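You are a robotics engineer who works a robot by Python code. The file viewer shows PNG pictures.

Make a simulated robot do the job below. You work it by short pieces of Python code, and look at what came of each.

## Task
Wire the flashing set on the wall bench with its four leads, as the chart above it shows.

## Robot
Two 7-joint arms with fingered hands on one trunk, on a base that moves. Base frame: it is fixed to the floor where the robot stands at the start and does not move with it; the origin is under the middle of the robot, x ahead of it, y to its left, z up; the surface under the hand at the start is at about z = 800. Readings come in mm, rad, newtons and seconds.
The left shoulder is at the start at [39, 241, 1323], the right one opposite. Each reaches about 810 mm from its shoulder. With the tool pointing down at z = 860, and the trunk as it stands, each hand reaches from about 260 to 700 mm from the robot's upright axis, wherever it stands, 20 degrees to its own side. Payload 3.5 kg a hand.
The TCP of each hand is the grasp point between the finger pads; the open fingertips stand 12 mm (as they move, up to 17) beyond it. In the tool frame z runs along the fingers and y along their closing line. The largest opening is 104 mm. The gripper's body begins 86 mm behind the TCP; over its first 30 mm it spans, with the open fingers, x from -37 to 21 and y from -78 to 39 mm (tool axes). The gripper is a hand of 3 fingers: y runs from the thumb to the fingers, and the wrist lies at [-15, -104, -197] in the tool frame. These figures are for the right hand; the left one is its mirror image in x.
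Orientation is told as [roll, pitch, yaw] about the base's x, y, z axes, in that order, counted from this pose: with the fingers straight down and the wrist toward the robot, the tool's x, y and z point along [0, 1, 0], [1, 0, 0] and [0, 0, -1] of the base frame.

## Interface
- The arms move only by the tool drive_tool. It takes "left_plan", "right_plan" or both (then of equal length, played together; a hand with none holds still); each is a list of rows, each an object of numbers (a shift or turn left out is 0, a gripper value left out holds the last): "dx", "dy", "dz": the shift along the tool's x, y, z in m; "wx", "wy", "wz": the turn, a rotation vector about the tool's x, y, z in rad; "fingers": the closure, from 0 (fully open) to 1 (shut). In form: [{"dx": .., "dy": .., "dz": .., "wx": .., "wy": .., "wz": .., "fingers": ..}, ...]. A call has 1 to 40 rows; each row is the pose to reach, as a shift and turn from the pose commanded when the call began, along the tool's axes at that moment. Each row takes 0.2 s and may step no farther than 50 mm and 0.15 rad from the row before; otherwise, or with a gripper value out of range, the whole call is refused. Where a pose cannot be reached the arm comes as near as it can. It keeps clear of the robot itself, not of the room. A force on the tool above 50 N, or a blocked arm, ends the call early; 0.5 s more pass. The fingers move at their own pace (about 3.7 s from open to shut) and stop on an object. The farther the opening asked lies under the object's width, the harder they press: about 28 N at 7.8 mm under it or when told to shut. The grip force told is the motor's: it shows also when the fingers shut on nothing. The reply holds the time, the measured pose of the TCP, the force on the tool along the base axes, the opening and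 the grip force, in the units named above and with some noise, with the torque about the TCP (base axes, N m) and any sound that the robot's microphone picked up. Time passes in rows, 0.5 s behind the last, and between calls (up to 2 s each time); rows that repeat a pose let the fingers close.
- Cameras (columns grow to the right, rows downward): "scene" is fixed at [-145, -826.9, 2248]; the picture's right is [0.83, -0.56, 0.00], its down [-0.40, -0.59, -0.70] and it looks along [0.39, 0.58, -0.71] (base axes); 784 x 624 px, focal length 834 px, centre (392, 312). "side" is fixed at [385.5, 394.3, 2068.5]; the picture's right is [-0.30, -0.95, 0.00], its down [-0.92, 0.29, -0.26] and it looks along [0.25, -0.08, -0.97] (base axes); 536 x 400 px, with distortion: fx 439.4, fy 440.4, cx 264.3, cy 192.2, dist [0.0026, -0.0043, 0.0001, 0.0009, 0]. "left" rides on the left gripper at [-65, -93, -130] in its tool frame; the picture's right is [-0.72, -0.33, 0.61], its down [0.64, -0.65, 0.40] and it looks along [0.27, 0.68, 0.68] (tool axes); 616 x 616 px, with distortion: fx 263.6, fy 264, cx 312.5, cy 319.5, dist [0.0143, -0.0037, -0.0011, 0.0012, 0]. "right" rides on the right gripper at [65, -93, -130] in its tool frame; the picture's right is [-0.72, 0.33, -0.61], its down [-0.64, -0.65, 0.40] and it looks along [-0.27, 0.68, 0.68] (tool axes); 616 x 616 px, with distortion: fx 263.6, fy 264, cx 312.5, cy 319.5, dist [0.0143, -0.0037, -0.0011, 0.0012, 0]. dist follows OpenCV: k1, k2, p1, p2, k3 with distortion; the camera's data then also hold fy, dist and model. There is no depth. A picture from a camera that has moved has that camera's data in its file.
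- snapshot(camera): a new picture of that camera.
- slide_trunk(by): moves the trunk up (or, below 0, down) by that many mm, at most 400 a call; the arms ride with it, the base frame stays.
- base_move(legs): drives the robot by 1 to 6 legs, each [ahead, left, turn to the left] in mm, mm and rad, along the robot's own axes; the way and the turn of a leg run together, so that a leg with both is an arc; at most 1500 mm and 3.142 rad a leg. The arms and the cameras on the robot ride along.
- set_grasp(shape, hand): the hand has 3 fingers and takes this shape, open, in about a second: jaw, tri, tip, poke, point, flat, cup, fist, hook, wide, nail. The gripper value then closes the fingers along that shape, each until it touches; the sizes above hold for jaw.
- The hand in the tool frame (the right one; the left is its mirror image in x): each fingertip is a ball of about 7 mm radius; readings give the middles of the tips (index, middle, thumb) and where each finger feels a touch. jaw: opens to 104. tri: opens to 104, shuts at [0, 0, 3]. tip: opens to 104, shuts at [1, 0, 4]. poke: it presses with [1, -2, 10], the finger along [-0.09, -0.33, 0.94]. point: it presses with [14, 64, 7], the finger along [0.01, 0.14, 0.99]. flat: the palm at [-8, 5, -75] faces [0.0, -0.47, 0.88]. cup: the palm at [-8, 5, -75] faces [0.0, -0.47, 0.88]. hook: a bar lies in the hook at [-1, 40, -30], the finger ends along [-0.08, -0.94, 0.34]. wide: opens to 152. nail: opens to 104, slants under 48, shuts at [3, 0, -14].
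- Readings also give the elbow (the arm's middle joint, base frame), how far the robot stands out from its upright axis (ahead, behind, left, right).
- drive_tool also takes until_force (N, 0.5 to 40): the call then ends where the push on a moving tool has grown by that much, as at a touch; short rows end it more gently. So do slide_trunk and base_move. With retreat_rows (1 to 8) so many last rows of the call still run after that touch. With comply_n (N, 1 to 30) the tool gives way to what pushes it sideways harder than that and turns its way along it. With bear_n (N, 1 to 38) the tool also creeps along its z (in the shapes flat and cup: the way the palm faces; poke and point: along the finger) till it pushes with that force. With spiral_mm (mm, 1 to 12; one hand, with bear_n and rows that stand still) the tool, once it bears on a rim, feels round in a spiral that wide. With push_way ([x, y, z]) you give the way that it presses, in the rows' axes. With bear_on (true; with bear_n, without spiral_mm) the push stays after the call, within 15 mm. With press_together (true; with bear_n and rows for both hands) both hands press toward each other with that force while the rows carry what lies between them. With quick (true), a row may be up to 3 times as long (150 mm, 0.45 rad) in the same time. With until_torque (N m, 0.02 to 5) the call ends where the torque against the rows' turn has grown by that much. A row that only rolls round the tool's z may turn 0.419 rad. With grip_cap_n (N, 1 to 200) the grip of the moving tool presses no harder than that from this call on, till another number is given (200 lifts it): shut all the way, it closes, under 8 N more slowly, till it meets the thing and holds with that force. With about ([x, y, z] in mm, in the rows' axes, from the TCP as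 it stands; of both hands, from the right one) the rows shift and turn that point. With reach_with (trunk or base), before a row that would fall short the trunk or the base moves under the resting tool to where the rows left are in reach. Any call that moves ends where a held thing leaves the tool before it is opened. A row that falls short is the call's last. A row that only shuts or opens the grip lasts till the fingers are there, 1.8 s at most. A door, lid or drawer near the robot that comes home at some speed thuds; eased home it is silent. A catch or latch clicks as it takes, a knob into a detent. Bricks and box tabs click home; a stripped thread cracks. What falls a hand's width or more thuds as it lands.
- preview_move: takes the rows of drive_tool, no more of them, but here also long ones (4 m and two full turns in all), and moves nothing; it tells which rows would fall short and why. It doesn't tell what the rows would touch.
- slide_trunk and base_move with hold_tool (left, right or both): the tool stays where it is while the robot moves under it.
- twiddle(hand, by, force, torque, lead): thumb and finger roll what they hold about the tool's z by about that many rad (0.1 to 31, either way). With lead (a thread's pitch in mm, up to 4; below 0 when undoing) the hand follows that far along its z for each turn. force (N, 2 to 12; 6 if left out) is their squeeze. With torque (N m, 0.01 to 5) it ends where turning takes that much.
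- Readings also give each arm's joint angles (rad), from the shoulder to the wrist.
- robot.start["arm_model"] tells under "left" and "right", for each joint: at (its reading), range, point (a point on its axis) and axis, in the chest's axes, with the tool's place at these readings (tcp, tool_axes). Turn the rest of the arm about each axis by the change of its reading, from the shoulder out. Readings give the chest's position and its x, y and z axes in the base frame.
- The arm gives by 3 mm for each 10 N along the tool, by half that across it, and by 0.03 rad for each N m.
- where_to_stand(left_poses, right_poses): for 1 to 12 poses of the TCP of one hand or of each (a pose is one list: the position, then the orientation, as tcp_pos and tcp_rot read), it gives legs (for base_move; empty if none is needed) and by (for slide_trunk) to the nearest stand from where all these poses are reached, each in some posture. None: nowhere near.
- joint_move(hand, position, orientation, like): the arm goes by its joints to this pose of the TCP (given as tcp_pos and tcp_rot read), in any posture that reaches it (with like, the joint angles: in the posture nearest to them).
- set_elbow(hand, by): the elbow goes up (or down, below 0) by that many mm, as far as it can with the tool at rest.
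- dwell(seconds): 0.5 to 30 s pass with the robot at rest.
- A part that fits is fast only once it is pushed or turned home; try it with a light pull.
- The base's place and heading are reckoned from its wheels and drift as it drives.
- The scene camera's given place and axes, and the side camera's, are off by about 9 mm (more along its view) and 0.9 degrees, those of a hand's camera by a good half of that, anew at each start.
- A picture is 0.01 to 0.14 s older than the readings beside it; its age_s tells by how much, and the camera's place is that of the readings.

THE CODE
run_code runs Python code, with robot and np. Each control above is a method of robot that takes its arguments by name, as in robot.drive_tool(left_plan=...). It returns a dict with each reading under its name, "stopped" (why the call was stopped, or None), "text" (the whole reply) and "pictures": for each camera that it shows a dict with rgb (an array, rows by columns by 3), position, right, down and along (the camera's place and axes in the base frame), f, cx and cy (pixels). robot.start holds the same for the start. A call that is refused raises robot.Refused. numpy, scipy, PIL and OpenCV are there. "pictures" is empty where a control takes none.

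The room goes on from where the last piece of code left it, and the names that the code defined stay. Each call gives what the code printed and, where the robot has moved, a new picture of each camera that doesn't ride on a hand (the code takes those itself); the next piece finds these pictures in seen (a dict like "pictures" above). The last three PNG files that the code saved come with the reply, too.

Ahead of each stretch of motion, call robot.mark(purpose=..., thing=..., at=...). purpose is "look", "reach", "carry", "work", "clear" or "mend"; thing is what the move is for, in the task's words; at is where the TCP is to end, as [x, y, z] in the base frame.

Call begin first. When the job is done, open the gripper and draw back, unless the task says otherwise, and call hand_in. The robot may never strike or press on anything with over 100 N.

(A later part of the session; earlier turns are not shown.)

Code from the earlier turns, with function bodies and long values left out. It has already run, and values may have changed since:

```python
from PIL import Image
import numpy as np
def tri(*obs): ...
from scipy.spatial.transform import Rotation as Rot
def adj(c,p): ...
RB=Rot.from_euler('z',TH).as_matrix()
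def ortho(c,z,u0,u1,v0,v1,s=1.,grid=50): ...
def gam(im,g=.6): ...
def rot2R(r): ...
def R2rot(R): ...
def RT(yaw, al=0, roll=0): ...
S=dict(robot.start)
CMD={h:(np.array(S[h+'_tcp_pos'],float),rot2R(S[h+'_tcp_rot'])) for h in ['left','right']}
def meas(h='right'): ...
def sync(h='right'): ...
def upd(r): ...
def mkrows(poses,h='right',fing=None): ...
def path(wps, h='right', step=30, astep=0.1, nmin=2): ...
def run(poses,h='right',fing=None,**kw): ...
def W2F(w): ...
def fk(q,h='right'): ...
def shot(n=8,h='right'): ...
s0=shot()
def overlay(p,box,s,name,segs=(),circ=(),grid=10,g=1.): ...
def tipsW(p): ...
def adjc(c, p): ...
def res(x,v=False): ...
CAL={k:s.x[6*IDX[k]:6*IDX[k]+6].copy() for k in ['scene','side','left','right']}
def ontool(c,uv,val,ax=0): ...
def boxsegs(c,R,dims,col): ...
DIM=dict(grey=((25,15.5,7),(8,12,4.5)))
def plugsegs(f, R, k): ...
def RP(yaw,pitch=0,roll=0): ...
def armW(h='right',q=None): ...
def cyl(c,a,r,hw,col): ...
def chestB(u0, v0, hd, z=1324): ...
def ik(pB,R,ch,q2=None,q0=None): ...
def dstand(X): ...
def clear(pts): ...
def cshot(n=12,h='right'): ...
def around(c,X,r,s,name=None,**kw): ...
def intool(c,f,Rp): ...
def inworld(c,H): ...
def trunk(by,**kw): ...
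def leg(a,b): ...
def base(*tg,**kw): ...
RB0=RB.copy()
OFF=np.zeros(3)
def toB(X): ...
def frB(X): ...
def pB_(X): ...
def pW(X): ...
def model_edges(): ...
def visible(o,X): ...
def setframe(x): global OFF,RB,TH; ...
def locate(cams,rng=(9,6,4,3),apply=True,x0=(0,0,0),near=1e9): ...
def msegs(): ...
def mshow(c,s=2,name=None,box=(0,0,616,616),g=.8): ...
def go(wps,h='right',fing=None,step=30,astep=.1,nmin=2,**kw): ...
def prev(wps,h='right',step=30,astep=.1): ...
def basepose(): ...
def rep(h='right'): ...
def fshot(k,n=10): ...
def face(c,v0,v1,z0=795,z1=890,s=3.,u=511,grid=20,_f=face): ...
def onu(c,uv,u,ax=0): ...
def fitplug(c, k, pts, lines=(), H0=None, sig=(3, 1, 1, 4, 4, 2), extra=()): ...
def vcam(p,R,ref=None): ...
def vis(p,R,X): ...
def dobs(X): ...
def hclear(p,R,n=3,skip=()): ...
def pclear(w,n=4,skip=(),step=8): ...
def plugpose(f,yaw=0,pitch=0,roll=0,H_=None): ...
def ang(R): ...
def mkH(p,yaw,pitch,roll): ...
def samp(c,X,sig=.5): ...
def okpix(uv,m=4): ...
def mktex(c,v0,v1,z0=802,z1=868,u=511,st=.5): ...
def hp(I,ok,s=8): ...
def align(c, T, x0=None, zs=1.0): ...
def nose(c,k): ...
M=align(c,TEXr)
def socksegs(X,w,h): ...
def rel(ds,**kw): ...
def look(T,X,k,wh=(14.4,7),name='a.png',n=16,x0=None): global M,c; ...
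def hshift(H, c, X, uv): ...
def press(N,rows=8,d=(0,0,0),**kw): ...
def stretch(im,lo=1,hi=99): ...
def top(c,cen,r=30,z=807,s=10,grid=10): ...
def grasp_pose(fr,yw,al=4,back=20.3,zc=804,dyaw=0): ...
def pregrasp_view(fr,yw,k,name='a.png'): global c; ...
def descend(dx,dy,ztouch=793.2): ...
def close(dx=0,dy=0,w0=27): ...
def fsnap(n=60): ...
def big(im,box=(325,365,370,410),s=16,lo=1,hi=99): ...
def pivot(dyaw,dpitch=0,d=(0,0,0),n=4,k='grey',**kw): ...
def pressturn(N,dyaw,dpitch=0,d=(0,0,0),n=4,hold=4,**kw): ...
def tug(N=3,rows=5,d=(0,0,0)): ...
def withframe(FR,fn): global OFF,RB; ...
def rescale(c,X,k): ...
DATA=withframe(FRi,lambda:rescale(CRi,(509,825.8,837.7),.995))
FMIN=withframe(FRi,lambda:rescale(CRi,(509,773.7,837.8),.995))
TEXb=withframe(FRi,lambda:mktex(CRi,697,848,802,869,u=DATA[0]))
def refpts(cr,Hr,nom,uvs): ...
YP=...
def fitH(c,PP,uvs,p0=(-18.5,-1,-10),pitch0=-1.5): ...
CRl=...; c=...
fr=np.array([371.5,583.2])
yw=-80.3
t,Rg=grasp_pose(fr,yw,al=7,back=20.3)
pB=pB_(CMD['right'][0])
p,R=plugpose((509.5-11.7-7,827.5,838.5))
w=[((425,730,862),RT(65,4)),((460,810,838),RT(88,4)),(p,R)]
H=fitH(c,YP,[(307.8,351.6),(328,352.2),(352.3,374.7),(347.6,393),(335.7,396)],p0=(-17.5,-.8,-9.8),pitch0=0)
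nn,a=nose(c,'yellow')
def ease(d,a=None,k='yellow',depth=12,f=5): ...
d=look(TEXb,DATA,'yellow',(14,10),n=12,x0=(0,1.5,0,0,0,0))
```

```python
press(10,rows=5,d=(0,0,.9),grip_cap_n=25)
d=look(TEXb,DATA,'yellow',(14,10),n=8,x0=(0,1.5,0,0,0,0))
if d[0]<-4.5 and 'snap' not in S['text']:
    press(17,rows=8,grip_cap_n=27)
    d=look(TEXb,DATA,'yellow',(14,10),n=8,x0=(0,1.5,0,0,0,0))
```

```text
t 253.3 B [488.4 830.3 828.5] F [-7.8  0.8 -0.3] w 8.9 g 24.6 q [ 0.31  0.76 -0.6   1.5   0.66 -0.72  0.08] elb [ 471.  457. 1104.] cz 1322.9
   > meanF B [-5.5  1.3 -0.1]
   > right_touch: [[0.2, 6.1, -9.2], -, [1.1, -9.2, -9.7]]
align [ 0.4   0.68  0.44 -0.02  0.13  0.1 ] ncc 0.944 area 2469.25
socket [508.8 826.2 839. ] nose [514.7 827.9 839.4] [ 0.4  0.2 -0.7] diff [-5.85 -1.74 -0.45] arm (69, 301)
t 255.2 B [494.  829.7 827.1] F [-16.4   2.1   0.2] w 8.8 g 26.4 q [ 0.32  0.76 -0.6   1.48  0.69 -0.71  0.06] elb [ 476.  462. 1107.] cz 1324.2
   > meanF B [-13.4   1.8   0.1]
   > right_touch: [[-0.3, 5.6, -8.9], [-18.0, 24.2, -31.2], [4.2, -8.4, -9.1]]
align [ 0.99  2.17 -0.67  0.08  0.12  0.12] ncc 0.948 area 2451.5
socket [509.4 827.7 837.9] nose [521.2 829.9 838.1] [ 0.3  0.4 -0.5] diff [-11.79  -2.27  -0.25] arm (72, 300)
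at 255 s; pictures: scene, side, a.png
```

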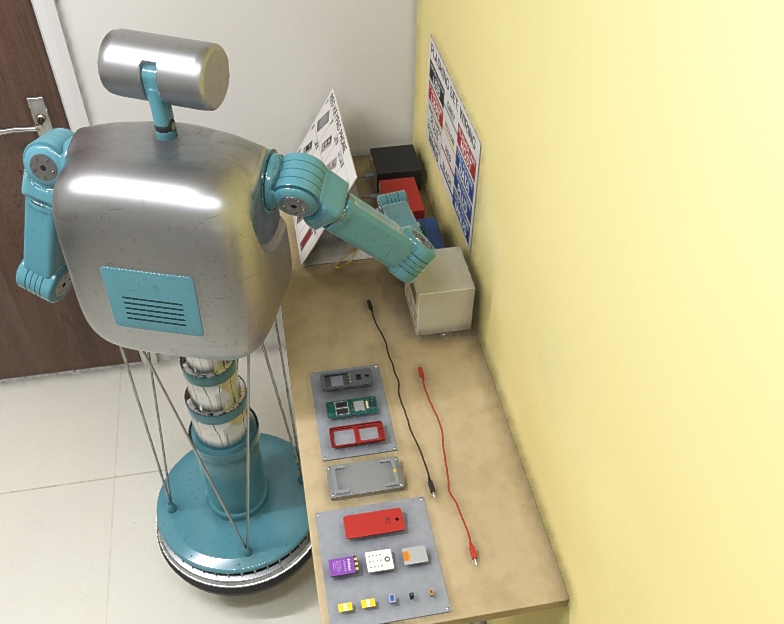

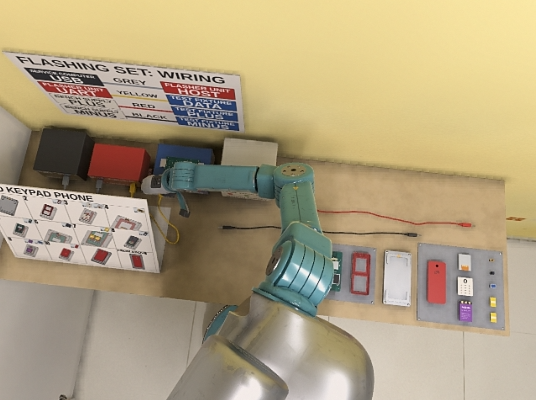

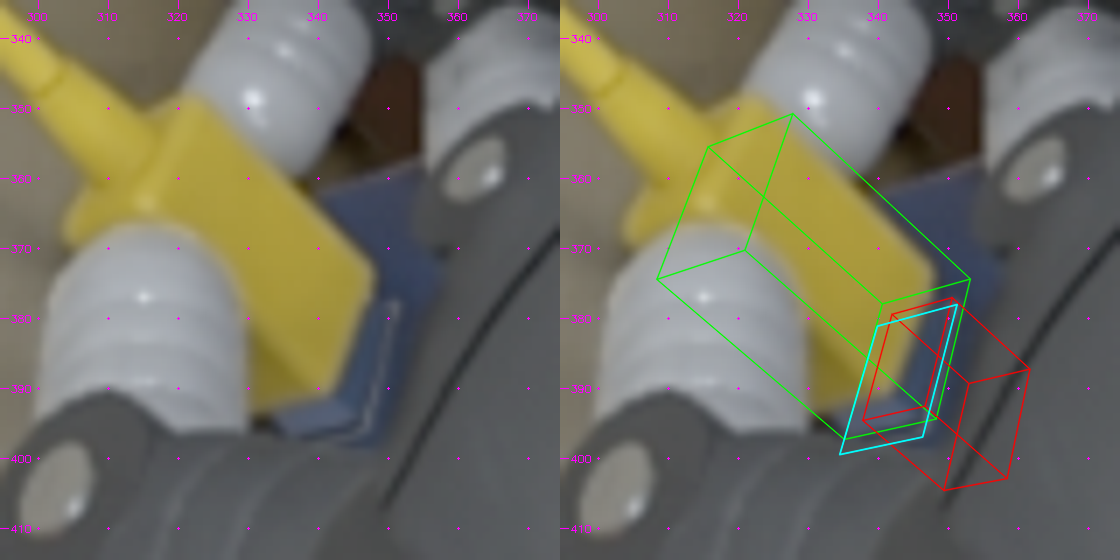

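```python
robot.mark(purpose='mend',thing='yellow plug in DATA: grip it again at the rear',at=pW((486,828,828)).round().tolist())
rel([(-1.5,-.3,0),(-3,-.6,0)])
run([CMD['right']],fing=W2F(23))
d=look(TEXb,DATA,'yellow',(14,10),n=8,x0=(0,1.5,0,0,0,0))
```

```text
t 255.8 B [493.9 829.5 827.3] F [-10.2   2.7   0.5] w 8.8 g 27.1 q [ 0.32  0.76 -0.6   1.48  0.68 -0.71  0.06] elb [ 475.  457. 1107.] cz 1324.2
   > right_touch: [[-0.4, 6.1, -10.0], [-17.8, 24.3, -30.6], [4.3, -9.0, -9.3]]
t 258.1 B [491.7 830.1 828.7] F [-1.  -0.4 -0.8] w 23.2 g 0.1 q [ 0.32  0.76 -0.6   1.48  0.67 -0.71  0.07] elb [ 474.  458. 1107.] cz 1321.5
   > meanF B [-1.2 -0.6 -0.2]
   > right_touch: [-, [-19.4, 25.1, -30.4], -]
align [ 0.56  1.47  0.71  0.03  0.2  -0.03] ncc 0.876 area 2472.25
socket [509.  827.  839.3] nose [519.9 829.2 840. ] [ 0.2  0.3 -0.4] diff [-10.91  -2.25  -0.77] arm (72, 300)
at 258 s; pictures: scene, side, a.png
```

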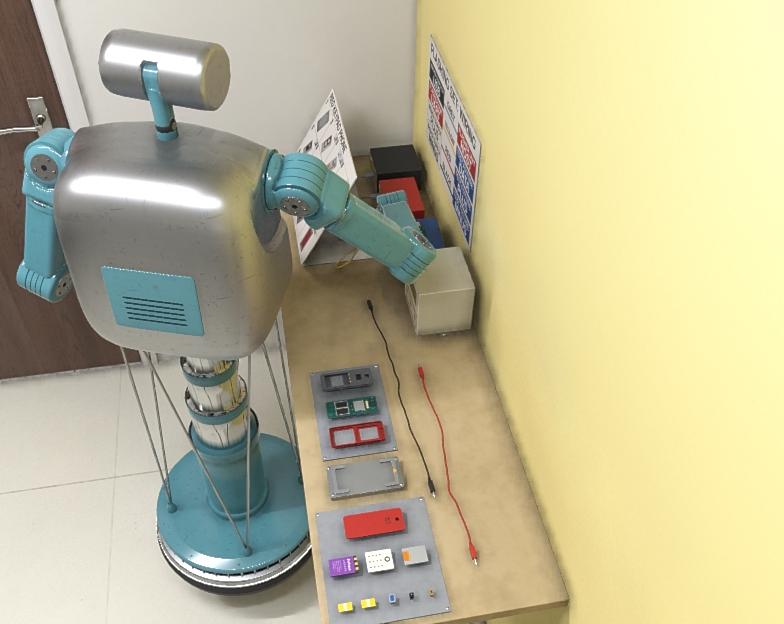

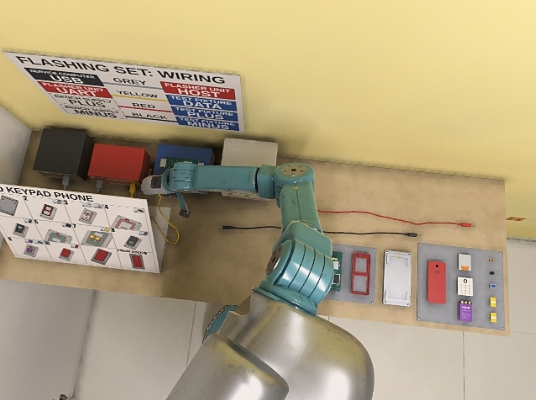

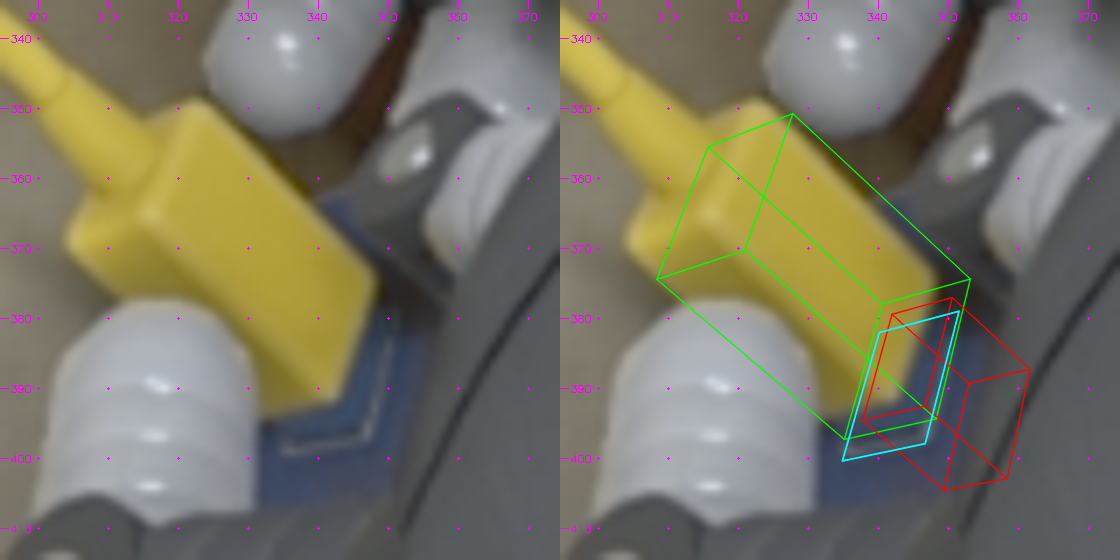

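```python
H=fitH(c,YP,[(302.3,346),(323,348),(348.7,373.7),(342,391.7),(330.5,394.7)],p0=(-13.5,-1.5,-9.3),pitch0=0)
nn,a=nose(c,'yellow');print(M(DATA)-nn,a)
p,R=c['tcp'];pin=pB_(p+R@np.array([3,-1.6,-10.8]));front=pB_(inworld(c,H)[0]);tgt=np.array([front[0]-22.2,M(DATA)[1],M(DATA)[2]]);dd=tgt-pin;print(dd,ang(R))
sync();p,R=CMD['right'];Q=RB@Rot.from_euler('z',2,degrees=True).as_matrix()@RB.T
run([(p+frB(dd*.5),R),(p+frB(dd),Q@R),(p+frB(dd),Q@R)])
H=mkH((-19.2,-1.6,-9.3),-1,0,0)
d=look(TEXb,DATA,'yellow',(14,10),n=8,x0=(0,1.5,0,0,0,0))
```

```text
fit [ 0.  -0.5 -0.8 -4.5 -2.5 -0.1] cost 4.0 [-13.456  -1.996 -10.126]
[-6.958  0.626 -1.372] [-5.691 -2.826 -0.028]
[-5.752 -1.268 -0.235] [88.8 -0.1 -4.3]
t 259.1 B [494.3 827.7 826.3] F [-0.4  0.2  0.3] w 22.6 g 0.1 q [ 0.32  0.77 -0.61  1.48  0.71 -0.69  0.03] elb [ 478.  457. 1108.] cz 1321.5
align [ 1.06  1.69 -0.66 -0.04  0.11 -0.05] ncc 0.889 area 2221.5
socket [509.5 827.2 837.8] nose [523.5 825.1 836.6] [-0.6 -0.4  0. ] diff [-13.98   2.12   1.27] arm (77, 303)
at 259 s; pictures: scene, side, a.png
```

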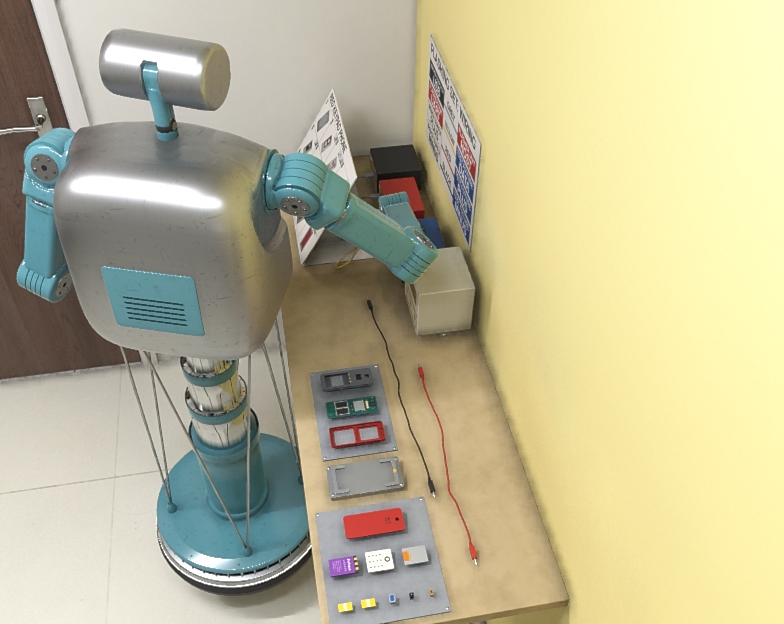

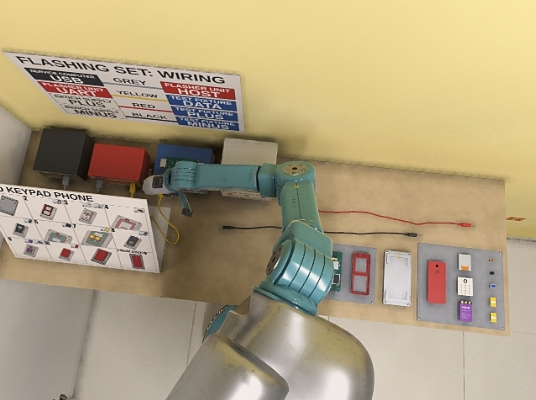

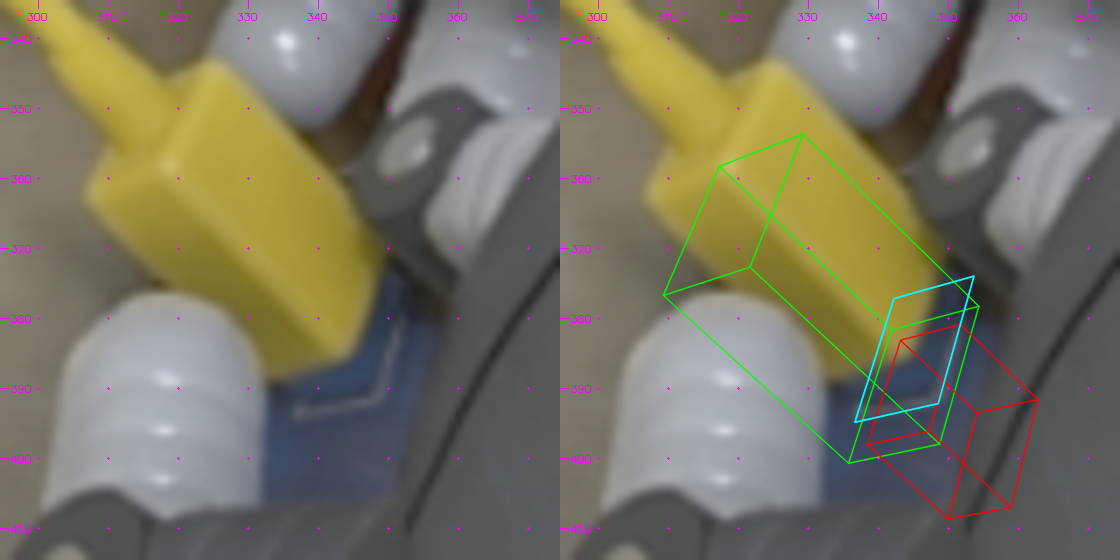

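```python
sync();rel([(-3.5,1,.6),(-7,1.9,1.2),(-7,1.9,1.2)])
d=look(TEXb,DATA,'yellow',(14,10),n=8,x0=(0,1.5,0,0,0,0))
```

```text
t 259.7 B [486.7 828.6 828.8] F [ 0.2 -0.6  0.1] w 22.6 g 0.0 q [ 0.31  0.76 -0.6   1.5   0.68 -0.71  0.05] elb [ 470.  459. 1104.] cz 1321.5
align [ 0.38  0.91  0.1   0.06  0.16 -0.13] ncc 0.912 area 2404.75
socket [508.9 826.4 838.7] nose [515.6 825.8 838.1] [-0.6 -0.2  0.1] diff [-6.74  0.6   0.55] arm (71, 303)
at 260 s; pictures: scene, side, a.png
```

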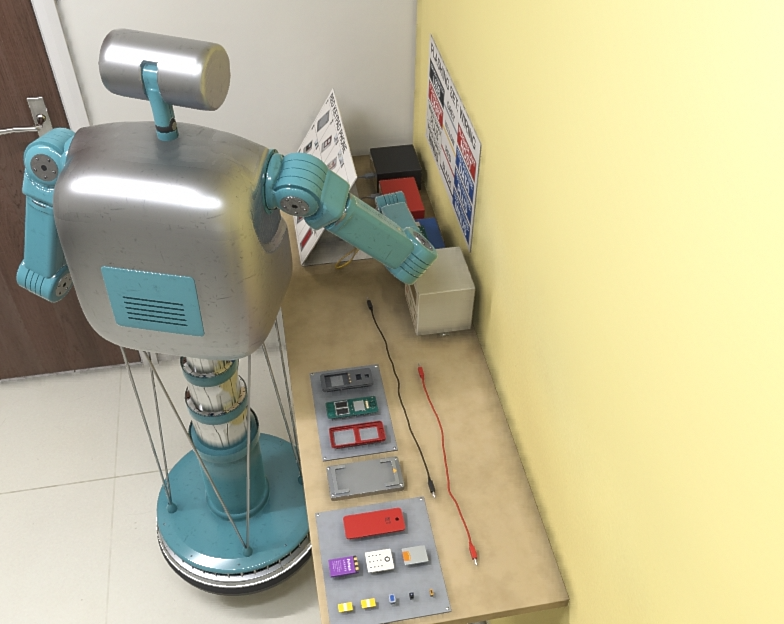

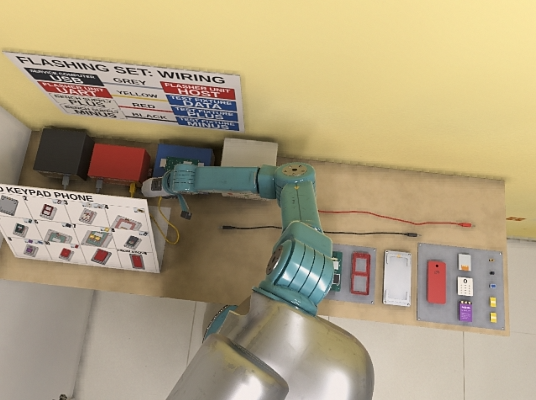

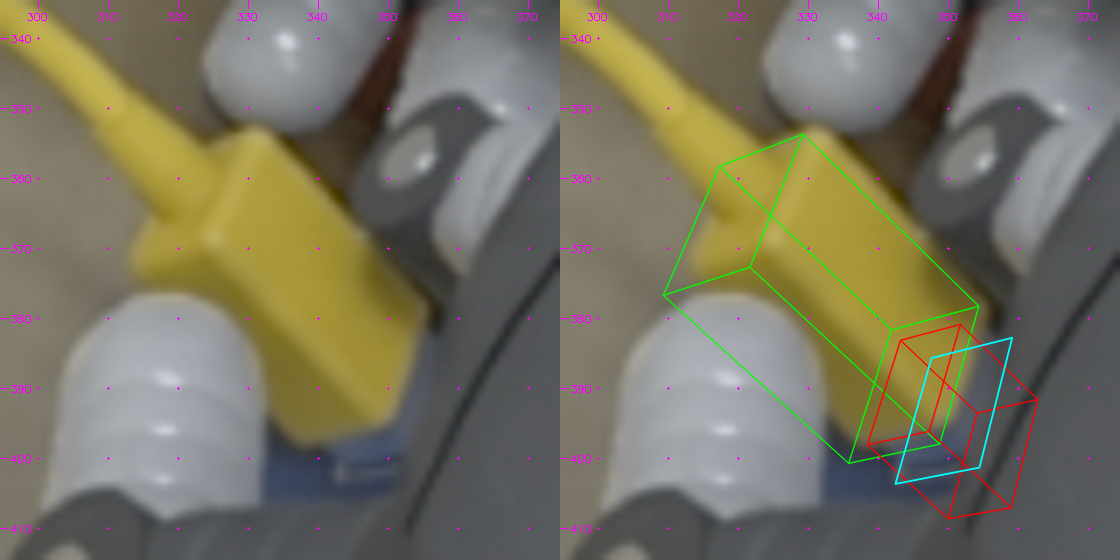

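```python
rel([(.9,0,.4)]*3,fing=[None,1.0,1.0],grip_cap_n=24)
d=look(TEXb,DATA,'yellow',(14,10),n=8,x0=(0,1.5,0,0,0,0));print(S['right_fingertips'])
```

```text
t 261.5 B [486.6 828.8 828.7] F [-1.1  0.2  0.8] w 9.3 g 23.3 q [ 0.31  0.76 -0.6   1.5   0.69 -0.71  0.05] elb [ 470.  459. 1104.] cz 1321.5
   > meanF B [-0.9 -0.1  0.2]
   > right_touch: [[0.0, 6.3, -8.9], -, [0.0, -8.5, -10.6]]
align [0.57 0.27 0.11 0.06 0.07 0.1 ] ncc 0.943 area 2407.5
socket [509.  825.8 838.7] nose [516.2 825.2 838.7] [-0.5 -0.4  0.2] diff [-7.24  0.6   0.  ] arm (71, 303)
[[3.1, 11.0, -12.4], [-9.7, -4.2, -55.6], [3.0, -13.9, -15.2]]
at 262 s; pictures: scene, side, a.png
```

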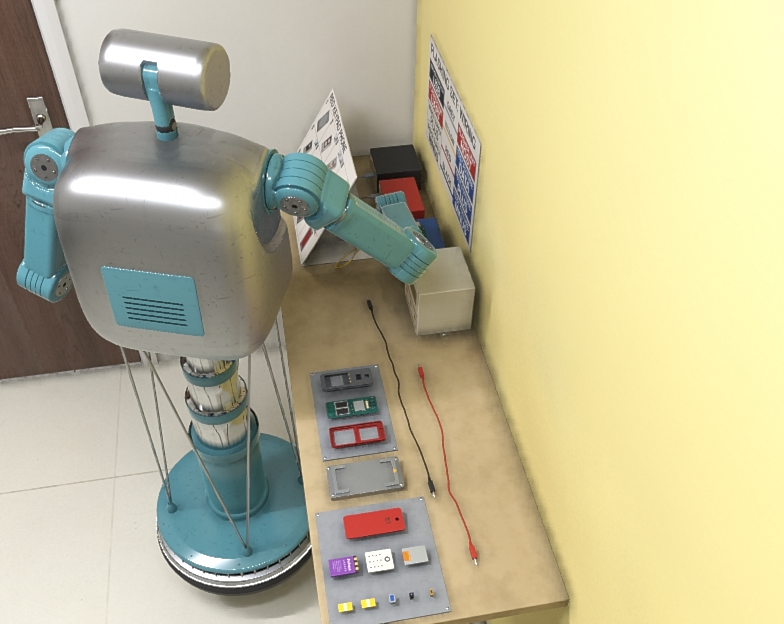

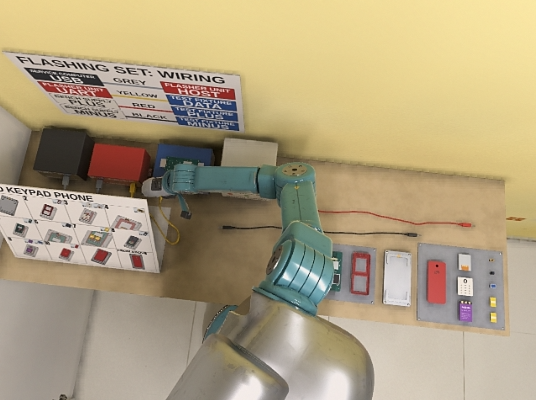

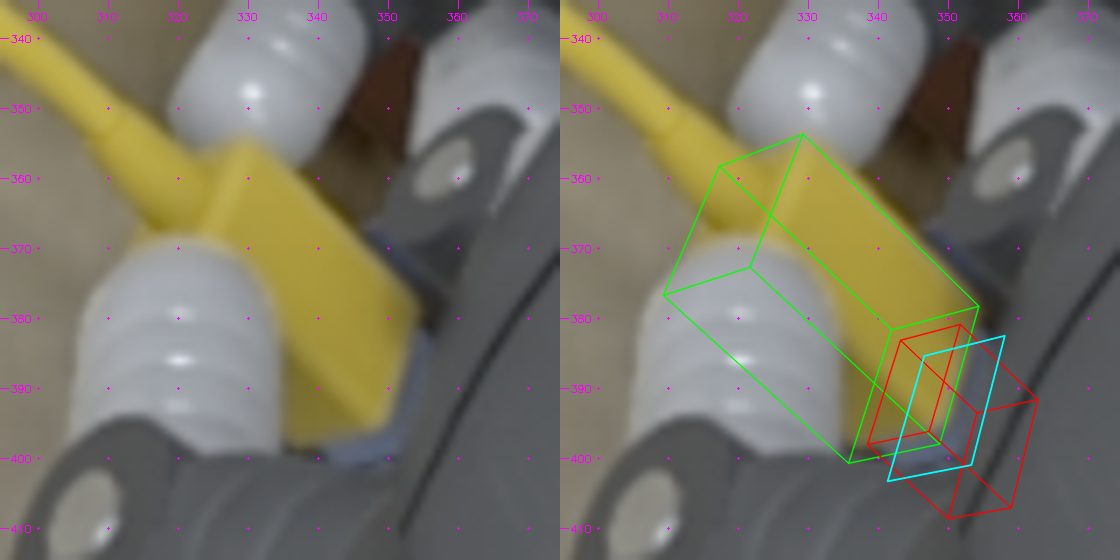

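```python
robot.mark(purpose='work',thing='yellow plug into the test fixture DATA',at=pW((492,828,828)).round().tolist())
press(16,rows=8,d=(0,-.7,.3),grip_cap_n=30)
d=look(TEXb,DATA,'yellow',(14,10),n=8,x0=(0,1.5,0,0,0,0));print(S['right_fingertips'])
```

```text
t 263.6 B [493.6 829.4 829.1] F [-14.2   1.    1.2] w 8.1 g 28.0 q [ 0.33  0.78 -0.61  1.47  0.73 -0.69  0.01] elb [ 478.  458. 1108.] cz 1322.4
   > meanF B [-11.4   0.9   0.6]
   > right_touch: [[1.0, 6.5, -8.0], [-19.1, 24.0, -30.2], [2.2, -9.4, -9.6]]
   > heard: snap
align [0.52 2.23 0.06 0.07 0.12 0.07] ncc 0.93 area 2335.25
socket [509.  827.7 838.6] nose [523.2 827.1 838.6] [-0.1 -0.2  0.1] diff [-14.27   0.64  -0.02] arm (77, 303)
[[3.7, 11.5, -13.2], [-8.0, -2.1, -58.5], [5.0, -14.4, -15.2]]
at 264 s; pictures: scene, side, a.png
```

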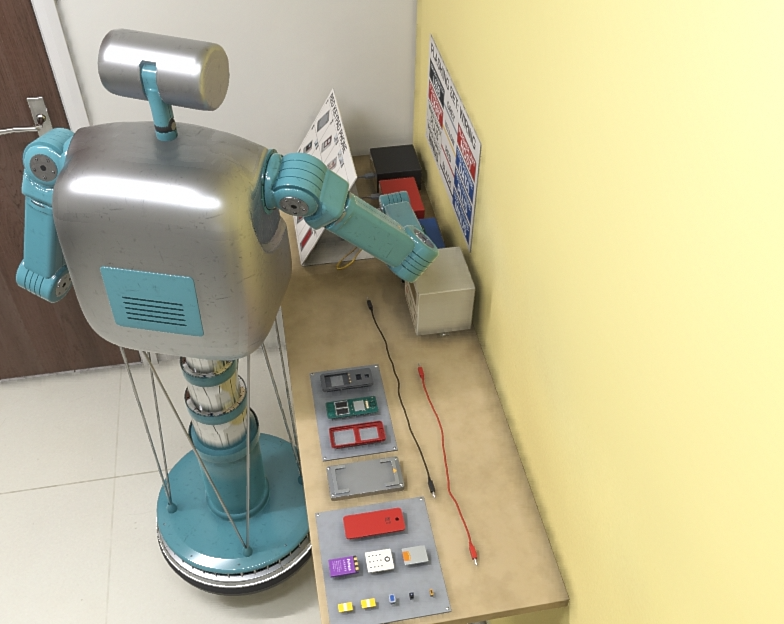

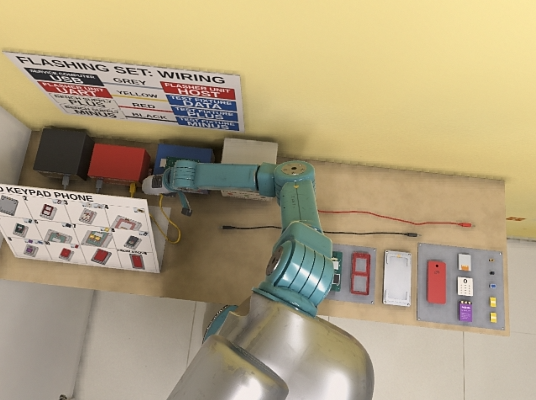

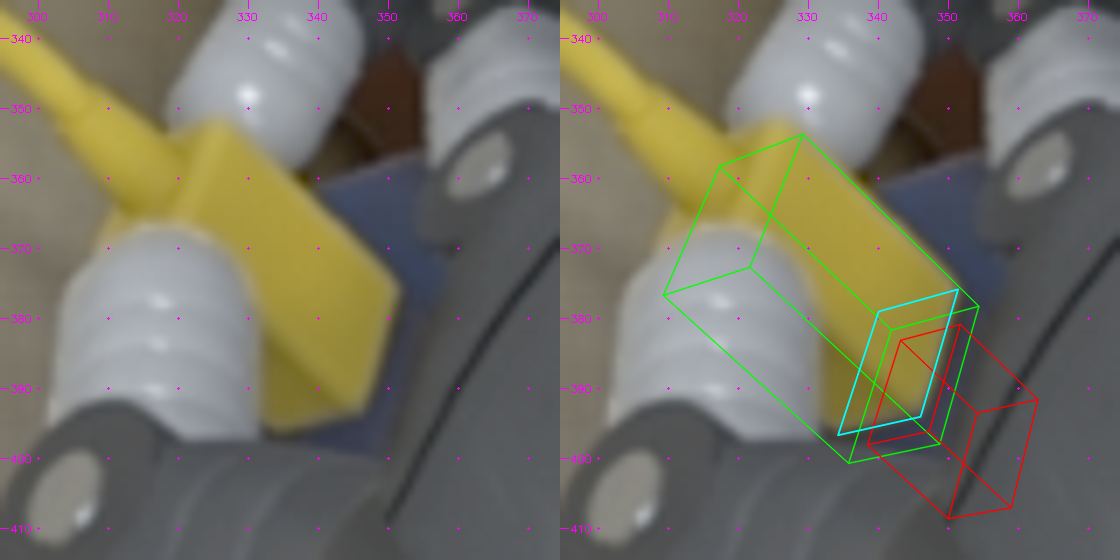

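```python
tug();u1=pB_(meas()[0])[0]
if u1>487:
    robot.mark(purpose='clear',thing='yellow plug in DATA',at=pW((455,770,880)).round().tolist())
    run([CMD['right']],fing=W2F(24));sync()
    w=[((486,826,853),RT(90,4)),((455,765,878),RT(85,5))];print(pclear(w,4,skip=('nose',)))
    go(w,step=12,fing=None);c=cshot(24);CRm=c;FRm=(RB.copy(),OFF.copy());M=align(c,TEXb,(0,1.5,0,0,0,0));print(M(FMIN))
    Image.fromarray(np.hstack([gam(face(c,660,800,800,880,s=7,u=509,grid=10),.7),gam(c['rgb'][:560],.8)])).save('b.png')
q0=[.7,.3,-.4,2.1,.2,-1.8,1.3]
for v0 in (-40,):
  for p,R in [((451,100,794),RT(0,10)),((452,240,1120),RT(10,-30)),((450,370,1310),RT(18,-55)),((450,370,1310),RT(18,-70)),((445,470,1170),RT(20,-45)),((435,540,1060),RT(45,-20))]:
    for q2 in (-.6,-1.2):
        q,e,pts=ik(p,R,chestB(20,v0,70,1324),q2,q0);print(v0,p,q.round(2),round(e),pts[3].round())
```

```text
t 264.8 B [491.1 827.6 828.3] F [ 4.8 -0.8  0.4] w 7.6 g 27.7 q [ 0.31  0.77 -0.6   1.5   0.69 -0.71  0.04] elb [ 473.  455. 1105.] cz 1323.2
   > meanF B [0.5 0.2 0.5]
   > right_touch: [[-0.1, 6.3, -7.6], -, [-0.4, -9.2, -8.9]]
t 266.6 B [491.1 827.8 828.3] F [ 1.   0.7 -0.6] w 24.4 g 0.0 q [ 0.32  0.77 -0.6   1.5   0.7  -0.7   0.04] elb [ 474.  458. 1110.] cz 1323.2
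   > meanF B [ 0.2 -0.4 -0.2]
[(3, ('mPIP', 'boxb')), (6, ('mDIP', 'boxb')), (12, ('knuck', 'boxb')), (12, ('tIP', 'boxb'))]
t 269.1 B [452.3 766.3 877.9] F [-0.   1.   0.2] w 24.4 g 0.0 q [ 0.03  0.9  -0.45  1.96  0.45 -0.89  0.42] elb [ 484.  386. 1124.] cz 1323.2
align [-11.94   4.06   0.45   0.09   0.12   0.75] ncc 0.71 area 90.25
[496.861 777.707 839.036]
-40 (451, 100, 794) [-0.04  0.63 -0.6   1.83 -0.12 -1.73  1.82] 0 [ 413. -141. 1068.]
-40 (451, 100, 794) [ 0.36  0.86 -1.2   1.83  0.23 -1.71  2.22] 0 [ 484.  -87. 1120.]
-40 (452, 240, 1120) [ 0.64  1.14 -0.63  2.46  0.56 -1.79  2.13] 15 [ 543.  -85. 1217.]
-40 (452, 240, 1120) [ 1.17  1.28 -1.23  2.46  0.65 -1.64  2.34] 15 [ 559.  -84. 1282.]
-40 (450, 370, 1310) [ 1.11  0.98 -0.6   2.21  0.68 -1.56  2.06] 0 [ 544.   -9. 1254.]
-40 (450, 370, 1310) [ 1.59  1.16 -1.2   2.21  0.78 -1.35  2.29] 0 [ 559.  -42. 1329.]
-40 (450, 370, 1310) [ 0.93  1.11 -0.6   2.31  0.48 -1.26  2.34] 0 [ 550.  -55. 1246.]
-40 (450, 370, 1310) [ 1.43  1.26 -1.2   2.31  0.49 -1.14  2.58] 0 [ 561.  -73. 1311.]
-40 (445, 470, 1170) [ 0.89  0.58 -0.6   1.8   0.32 -1.42  1.75] 0 [ 474.   59. 1166.]
-40 (445, 470, 1170) [ 1.29  0.82 -1.2   1.8   0.53 -1.25  2.14] 0 [ 524.   46. 1259.]
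-40 (435, 540, 1060) [ 1.04  0.27 -0.6   1.08  0.4  -1.19  0.95] 0 [ 409.  135. 1181.]
-40 (435, 540, 1060) [ 1.28  0.45 -1.2   1.08  0.77 -1.02  1.24] 0 [ 453.  131. 1239.]
at 269 s; pictures: scene, side, b.png
```

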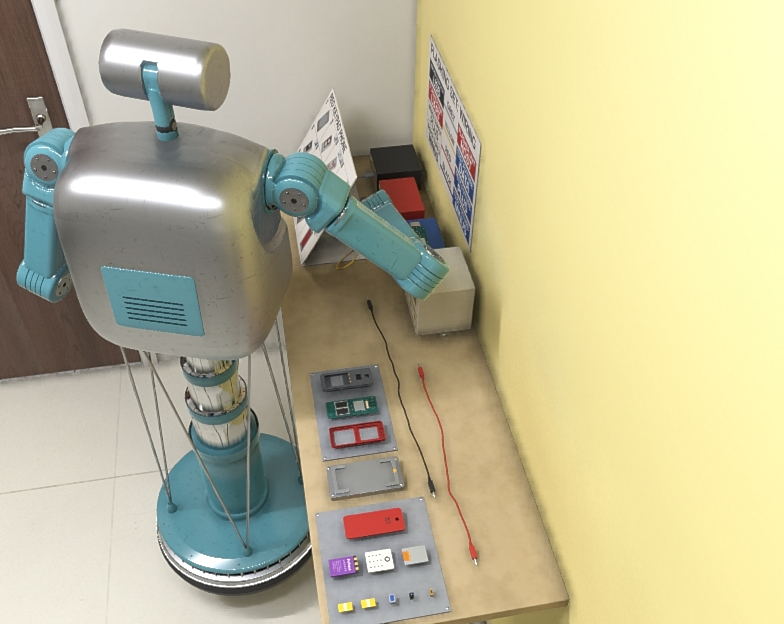

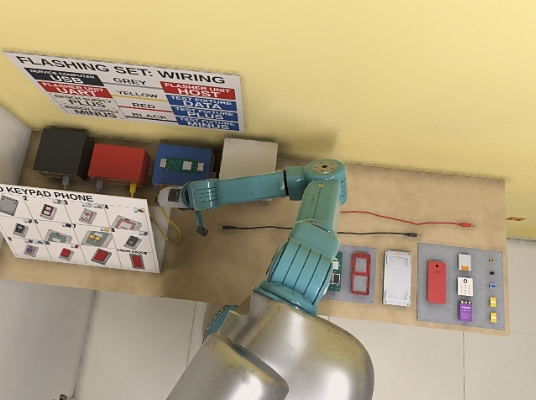

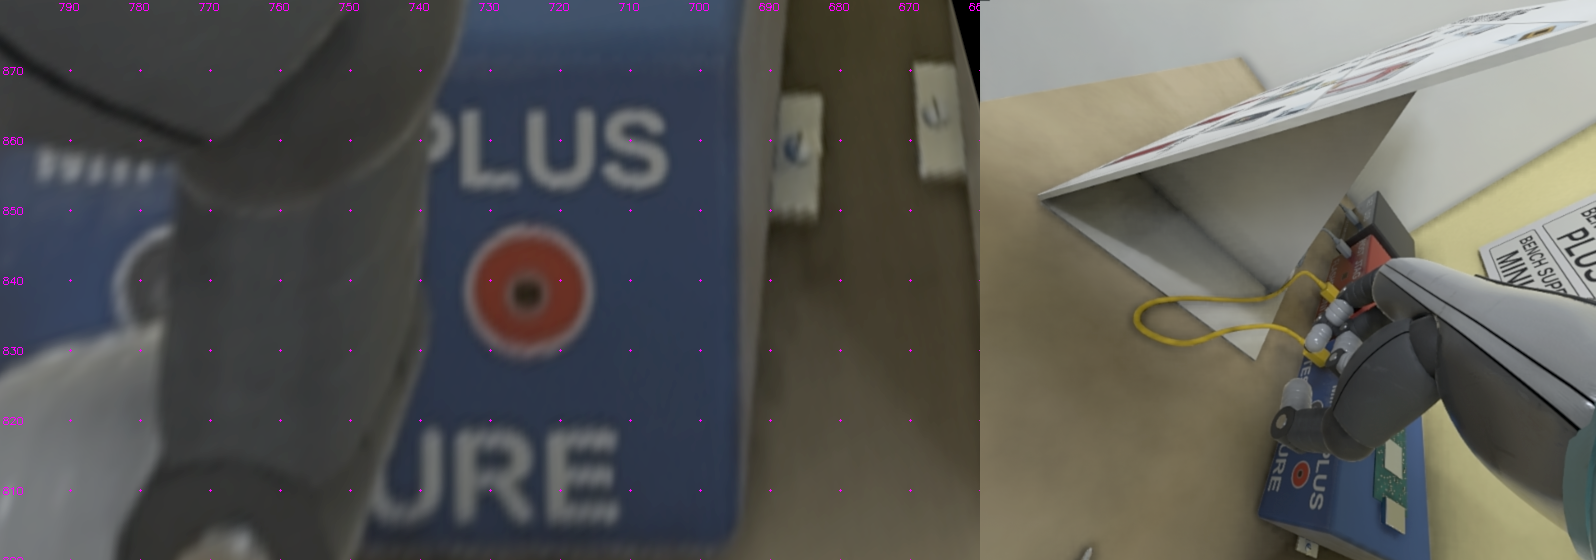

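```python
FMIN2=rescale(CRm,(509,774.6,838.4),.997);FPLUS=rescale(CRm,(509,724.5,838.4),.997);TEXp=mktex(CRm,696,760,802,869,u=FMIN2[0]);print(FMIN2,FPLUS)
SPLUS=rescale(CRl,(509,630.8,840.1),1.006);TEXw=mktex(CRl,560,654,803,880,u=SPLUS[0]);print(SPLUS)
robot.mark(purpose='reach',thing='black lead, first plug',at=pW((451,98,794)).round().tolist())
base((24,-45,70))
w=[((450,170,870),RT(50,6)),((451,125,855),RT(25,8))]
if prev(w,step=13,astep=.09) and not S['stopped']:
    go(w,step=13,astep=.09,fing=W2F(21))
    c=cshot(12);locate([('right',c)],rng=(16,12,8,6,4,3));print(basepose(),pB_(c['tcp'][0]))
    Image.fromarray(np.hstack([mshow(c,1),top(c,(452,95),r=38.5,z=809.3,s=8)[:616]])).save('a.png')
```

```text
[508.559 774.309 838.888] [508.559 724.36  838.888]
[510.092 630.861 839.092]
t 272.3 B [447.  226.  877.5] F [-0.5  0.9  0.7] w 24.4 g 0.1 q [ 0.03  0.9  -0.45  1.96  0.45 -0.89  0.42] elb [ 476. -152. 1122.] cz 1321.6
   base [ 16.5 -41.4  69.8] left B [-88. 355. 962.] out [463.0, 240.0, 392.0, 547.0]
t 275.7 B [451.1 122.9 854.6] F [-0.5 -0.1  0.1] w 21.8 g 0.0 q [-0.24  0.49 -0.24  2.1  -0.27 -1.54  1.15] elb [ 364. -187. 1055.] cz 1323.0
locate du,dv,deg [-2.4 -2.6] 0.09 n 56 med 0.26
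(np.float64(17.504048726244857), np.float64(-38.457222808423616), np.float64(69.68439675568241)) [451.225 127.263 854.713]
at 276 s; pictures: scene, side, a.png
```

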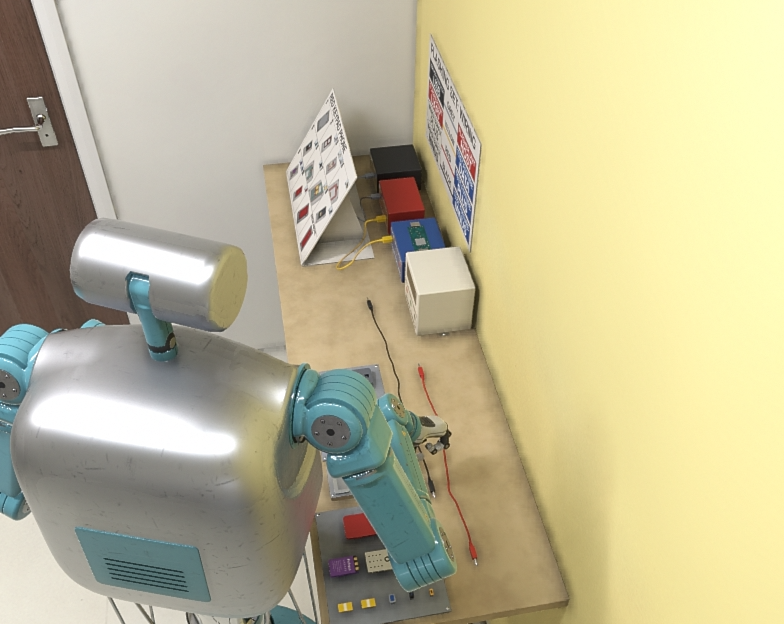

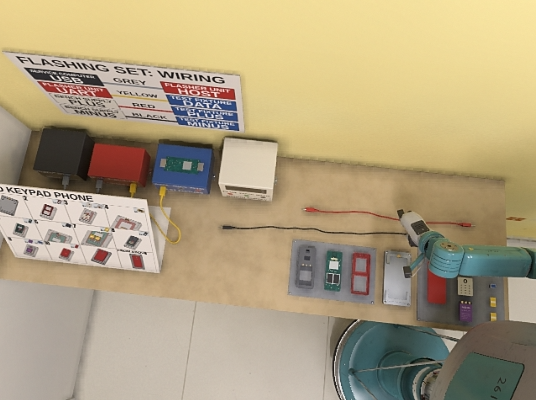

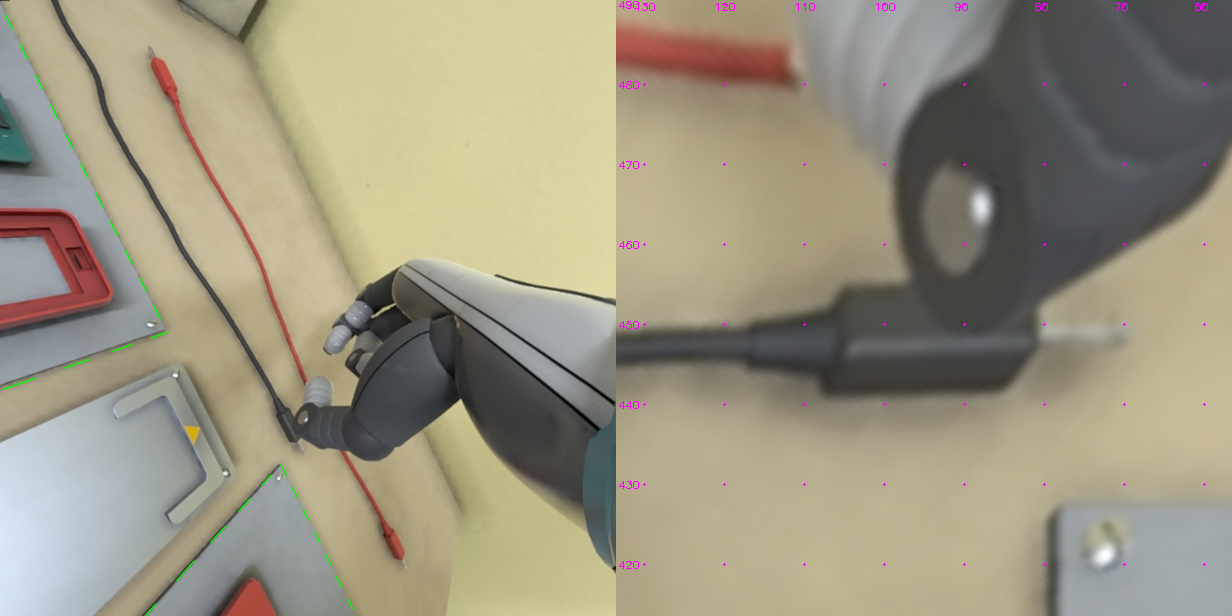

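```python
c0=adjc(s0,CAL['right']);Mx=RB@RB0.T;c0['position']=Mx@c0['position']+OFF
for a_ in ('right','down','along'): c0[a_]=Mx@c0[a_]
for a_,b_ in [((156.3,384.7),(226,473)),((129.5,340.3),(176,375)),((194.4,393.6),(279.5,476.5))]:
    X,e=tri((c0,a_),(c,b_));print(pB_(X),e)
print(onu(c,(231,474),812,2),onu(c,(231,474),816,2),ontool(c,(303,417),10.5),S['right_fingertips'])
overlay(c,(150,370,400,530),4,'a.png',grid=20);
```

```text
[391.703 101.805 811.919] [0.10752959305769677, 0.10752959305770184]
[392.12  165.957 810.995] [0.016804644514325083, 0.016804644514050088]
[426.698  68.384 802.038] [0.22435018076370294, 0.22435018076365495]
[393.995  99.266 812.   ] [392.392 100.956 816.   ] [ 10.5   -41.045 -23.613] [[3.0, 18.2, -13.8], [-8.4, -3.9, -47.1], [3.4, -18.0, -15.8]]
at 276 s; pictures: a.png
```

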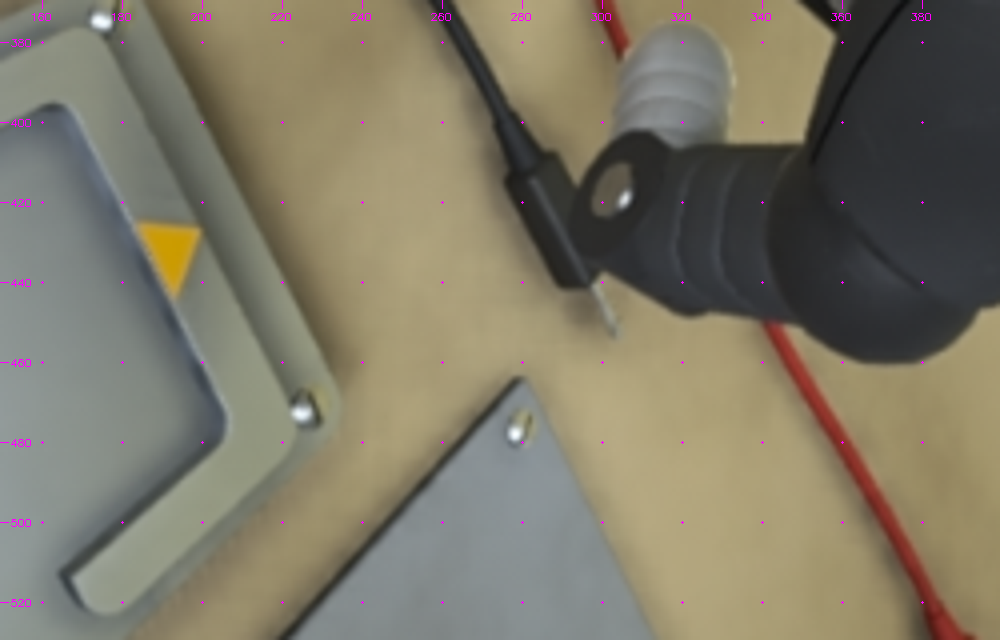

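```python
fr=np.array([451.2,80.5]);yw=-88.5
t,Rg=grasp_pose(fr,yw,al=11,back=21);print(t)
w=[(np.r_[t[:2],825],Rg),(np.r_[t[:2],808],Rg)]
if prev(w,step=10,astep=.09):
    go(w,step=10,astep=.09);pregrasp_view(fr,yw,'banana')
```

```text
[451.082  96.459 793.775]
t 278.0 B [451.5  95.2 809. ] F [ 0.1  0.3 -0.4] w 21.8 g 0.0 q [-0.2   0.32 -0.22  1.89 -0.42 -1.66  1.39] elb [ 319. -164. 1035.] cz 1322.4
tcp [451.8  95.9 809.2] plug in tool [-14.337  -1.057   7.212]
at 278 s; pictures: scene, side, a.png
```

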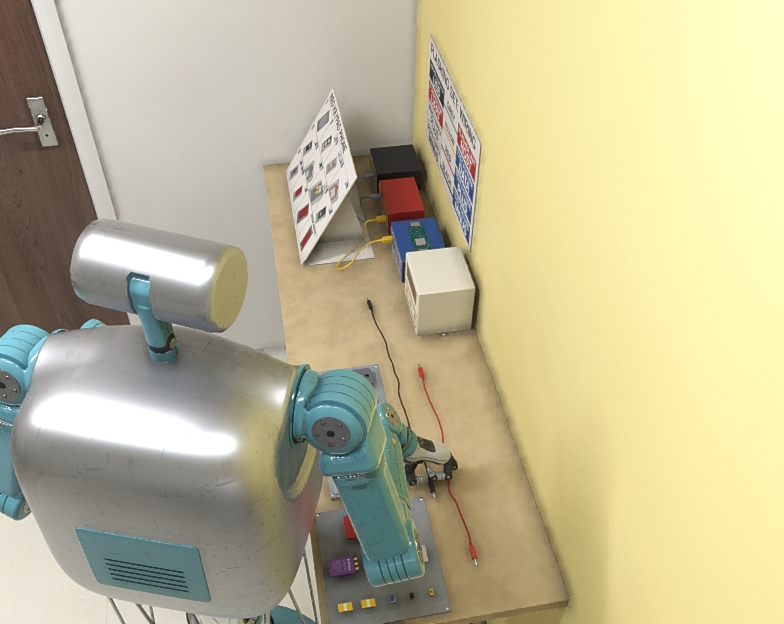

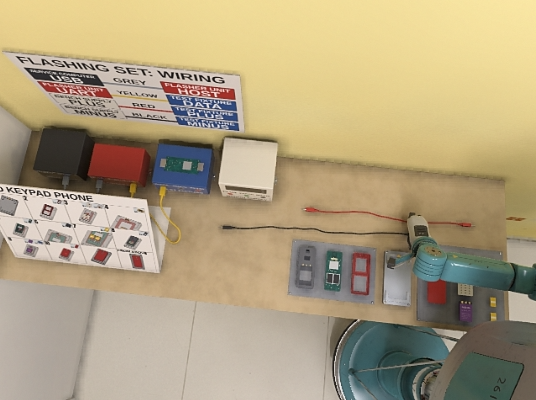

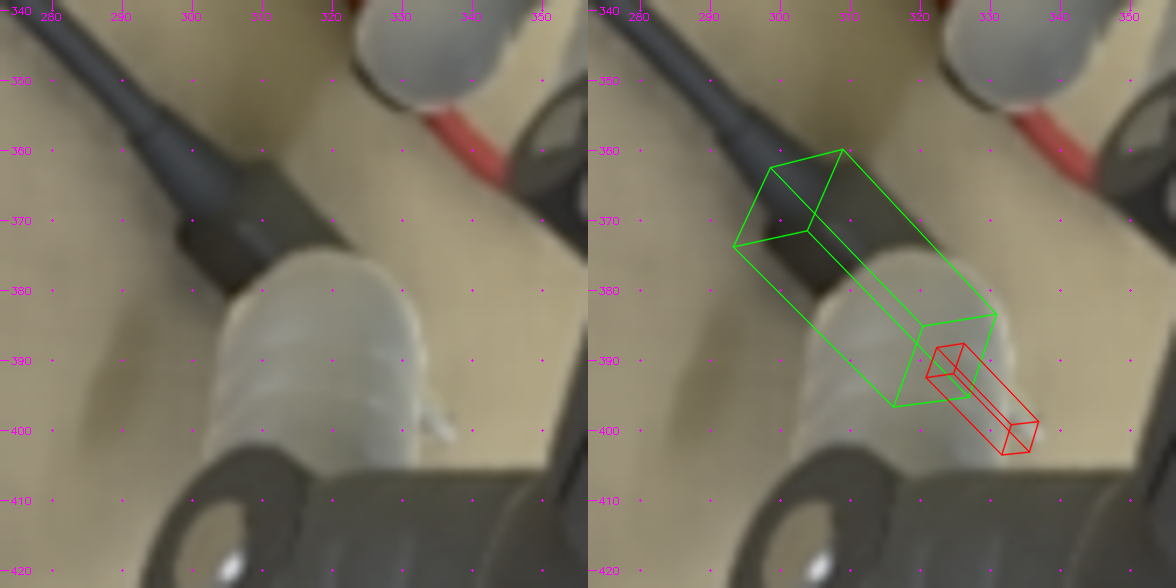

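```python
descend(0,.5,794.5);pregrasp_view(fr+[1,-1.2],yw,'banana')
```

```text
t 280.1 B [451.6  96.2 795. ] F [-0.3 -0.3  2.3] w 21.2 g 0.1 q [-0.2   0.3  -0.22  1.83 -0.44 -1.62  1.41] elb [ 321. -159. 1030.] cz 1322.4
   > right_touch: [[5.6, 13.6, -7.0], -, -]
   > stopped in row 8 (right hand): the force on the tool changed by as much as was asked; the commanded pose now lies on the row's line, as far along as the tool got
tcp [451.5  98.  793.7] plug in tool [-20.448   0.274  -7.371]
at 280 s; pictures: scene, side, a.png
```

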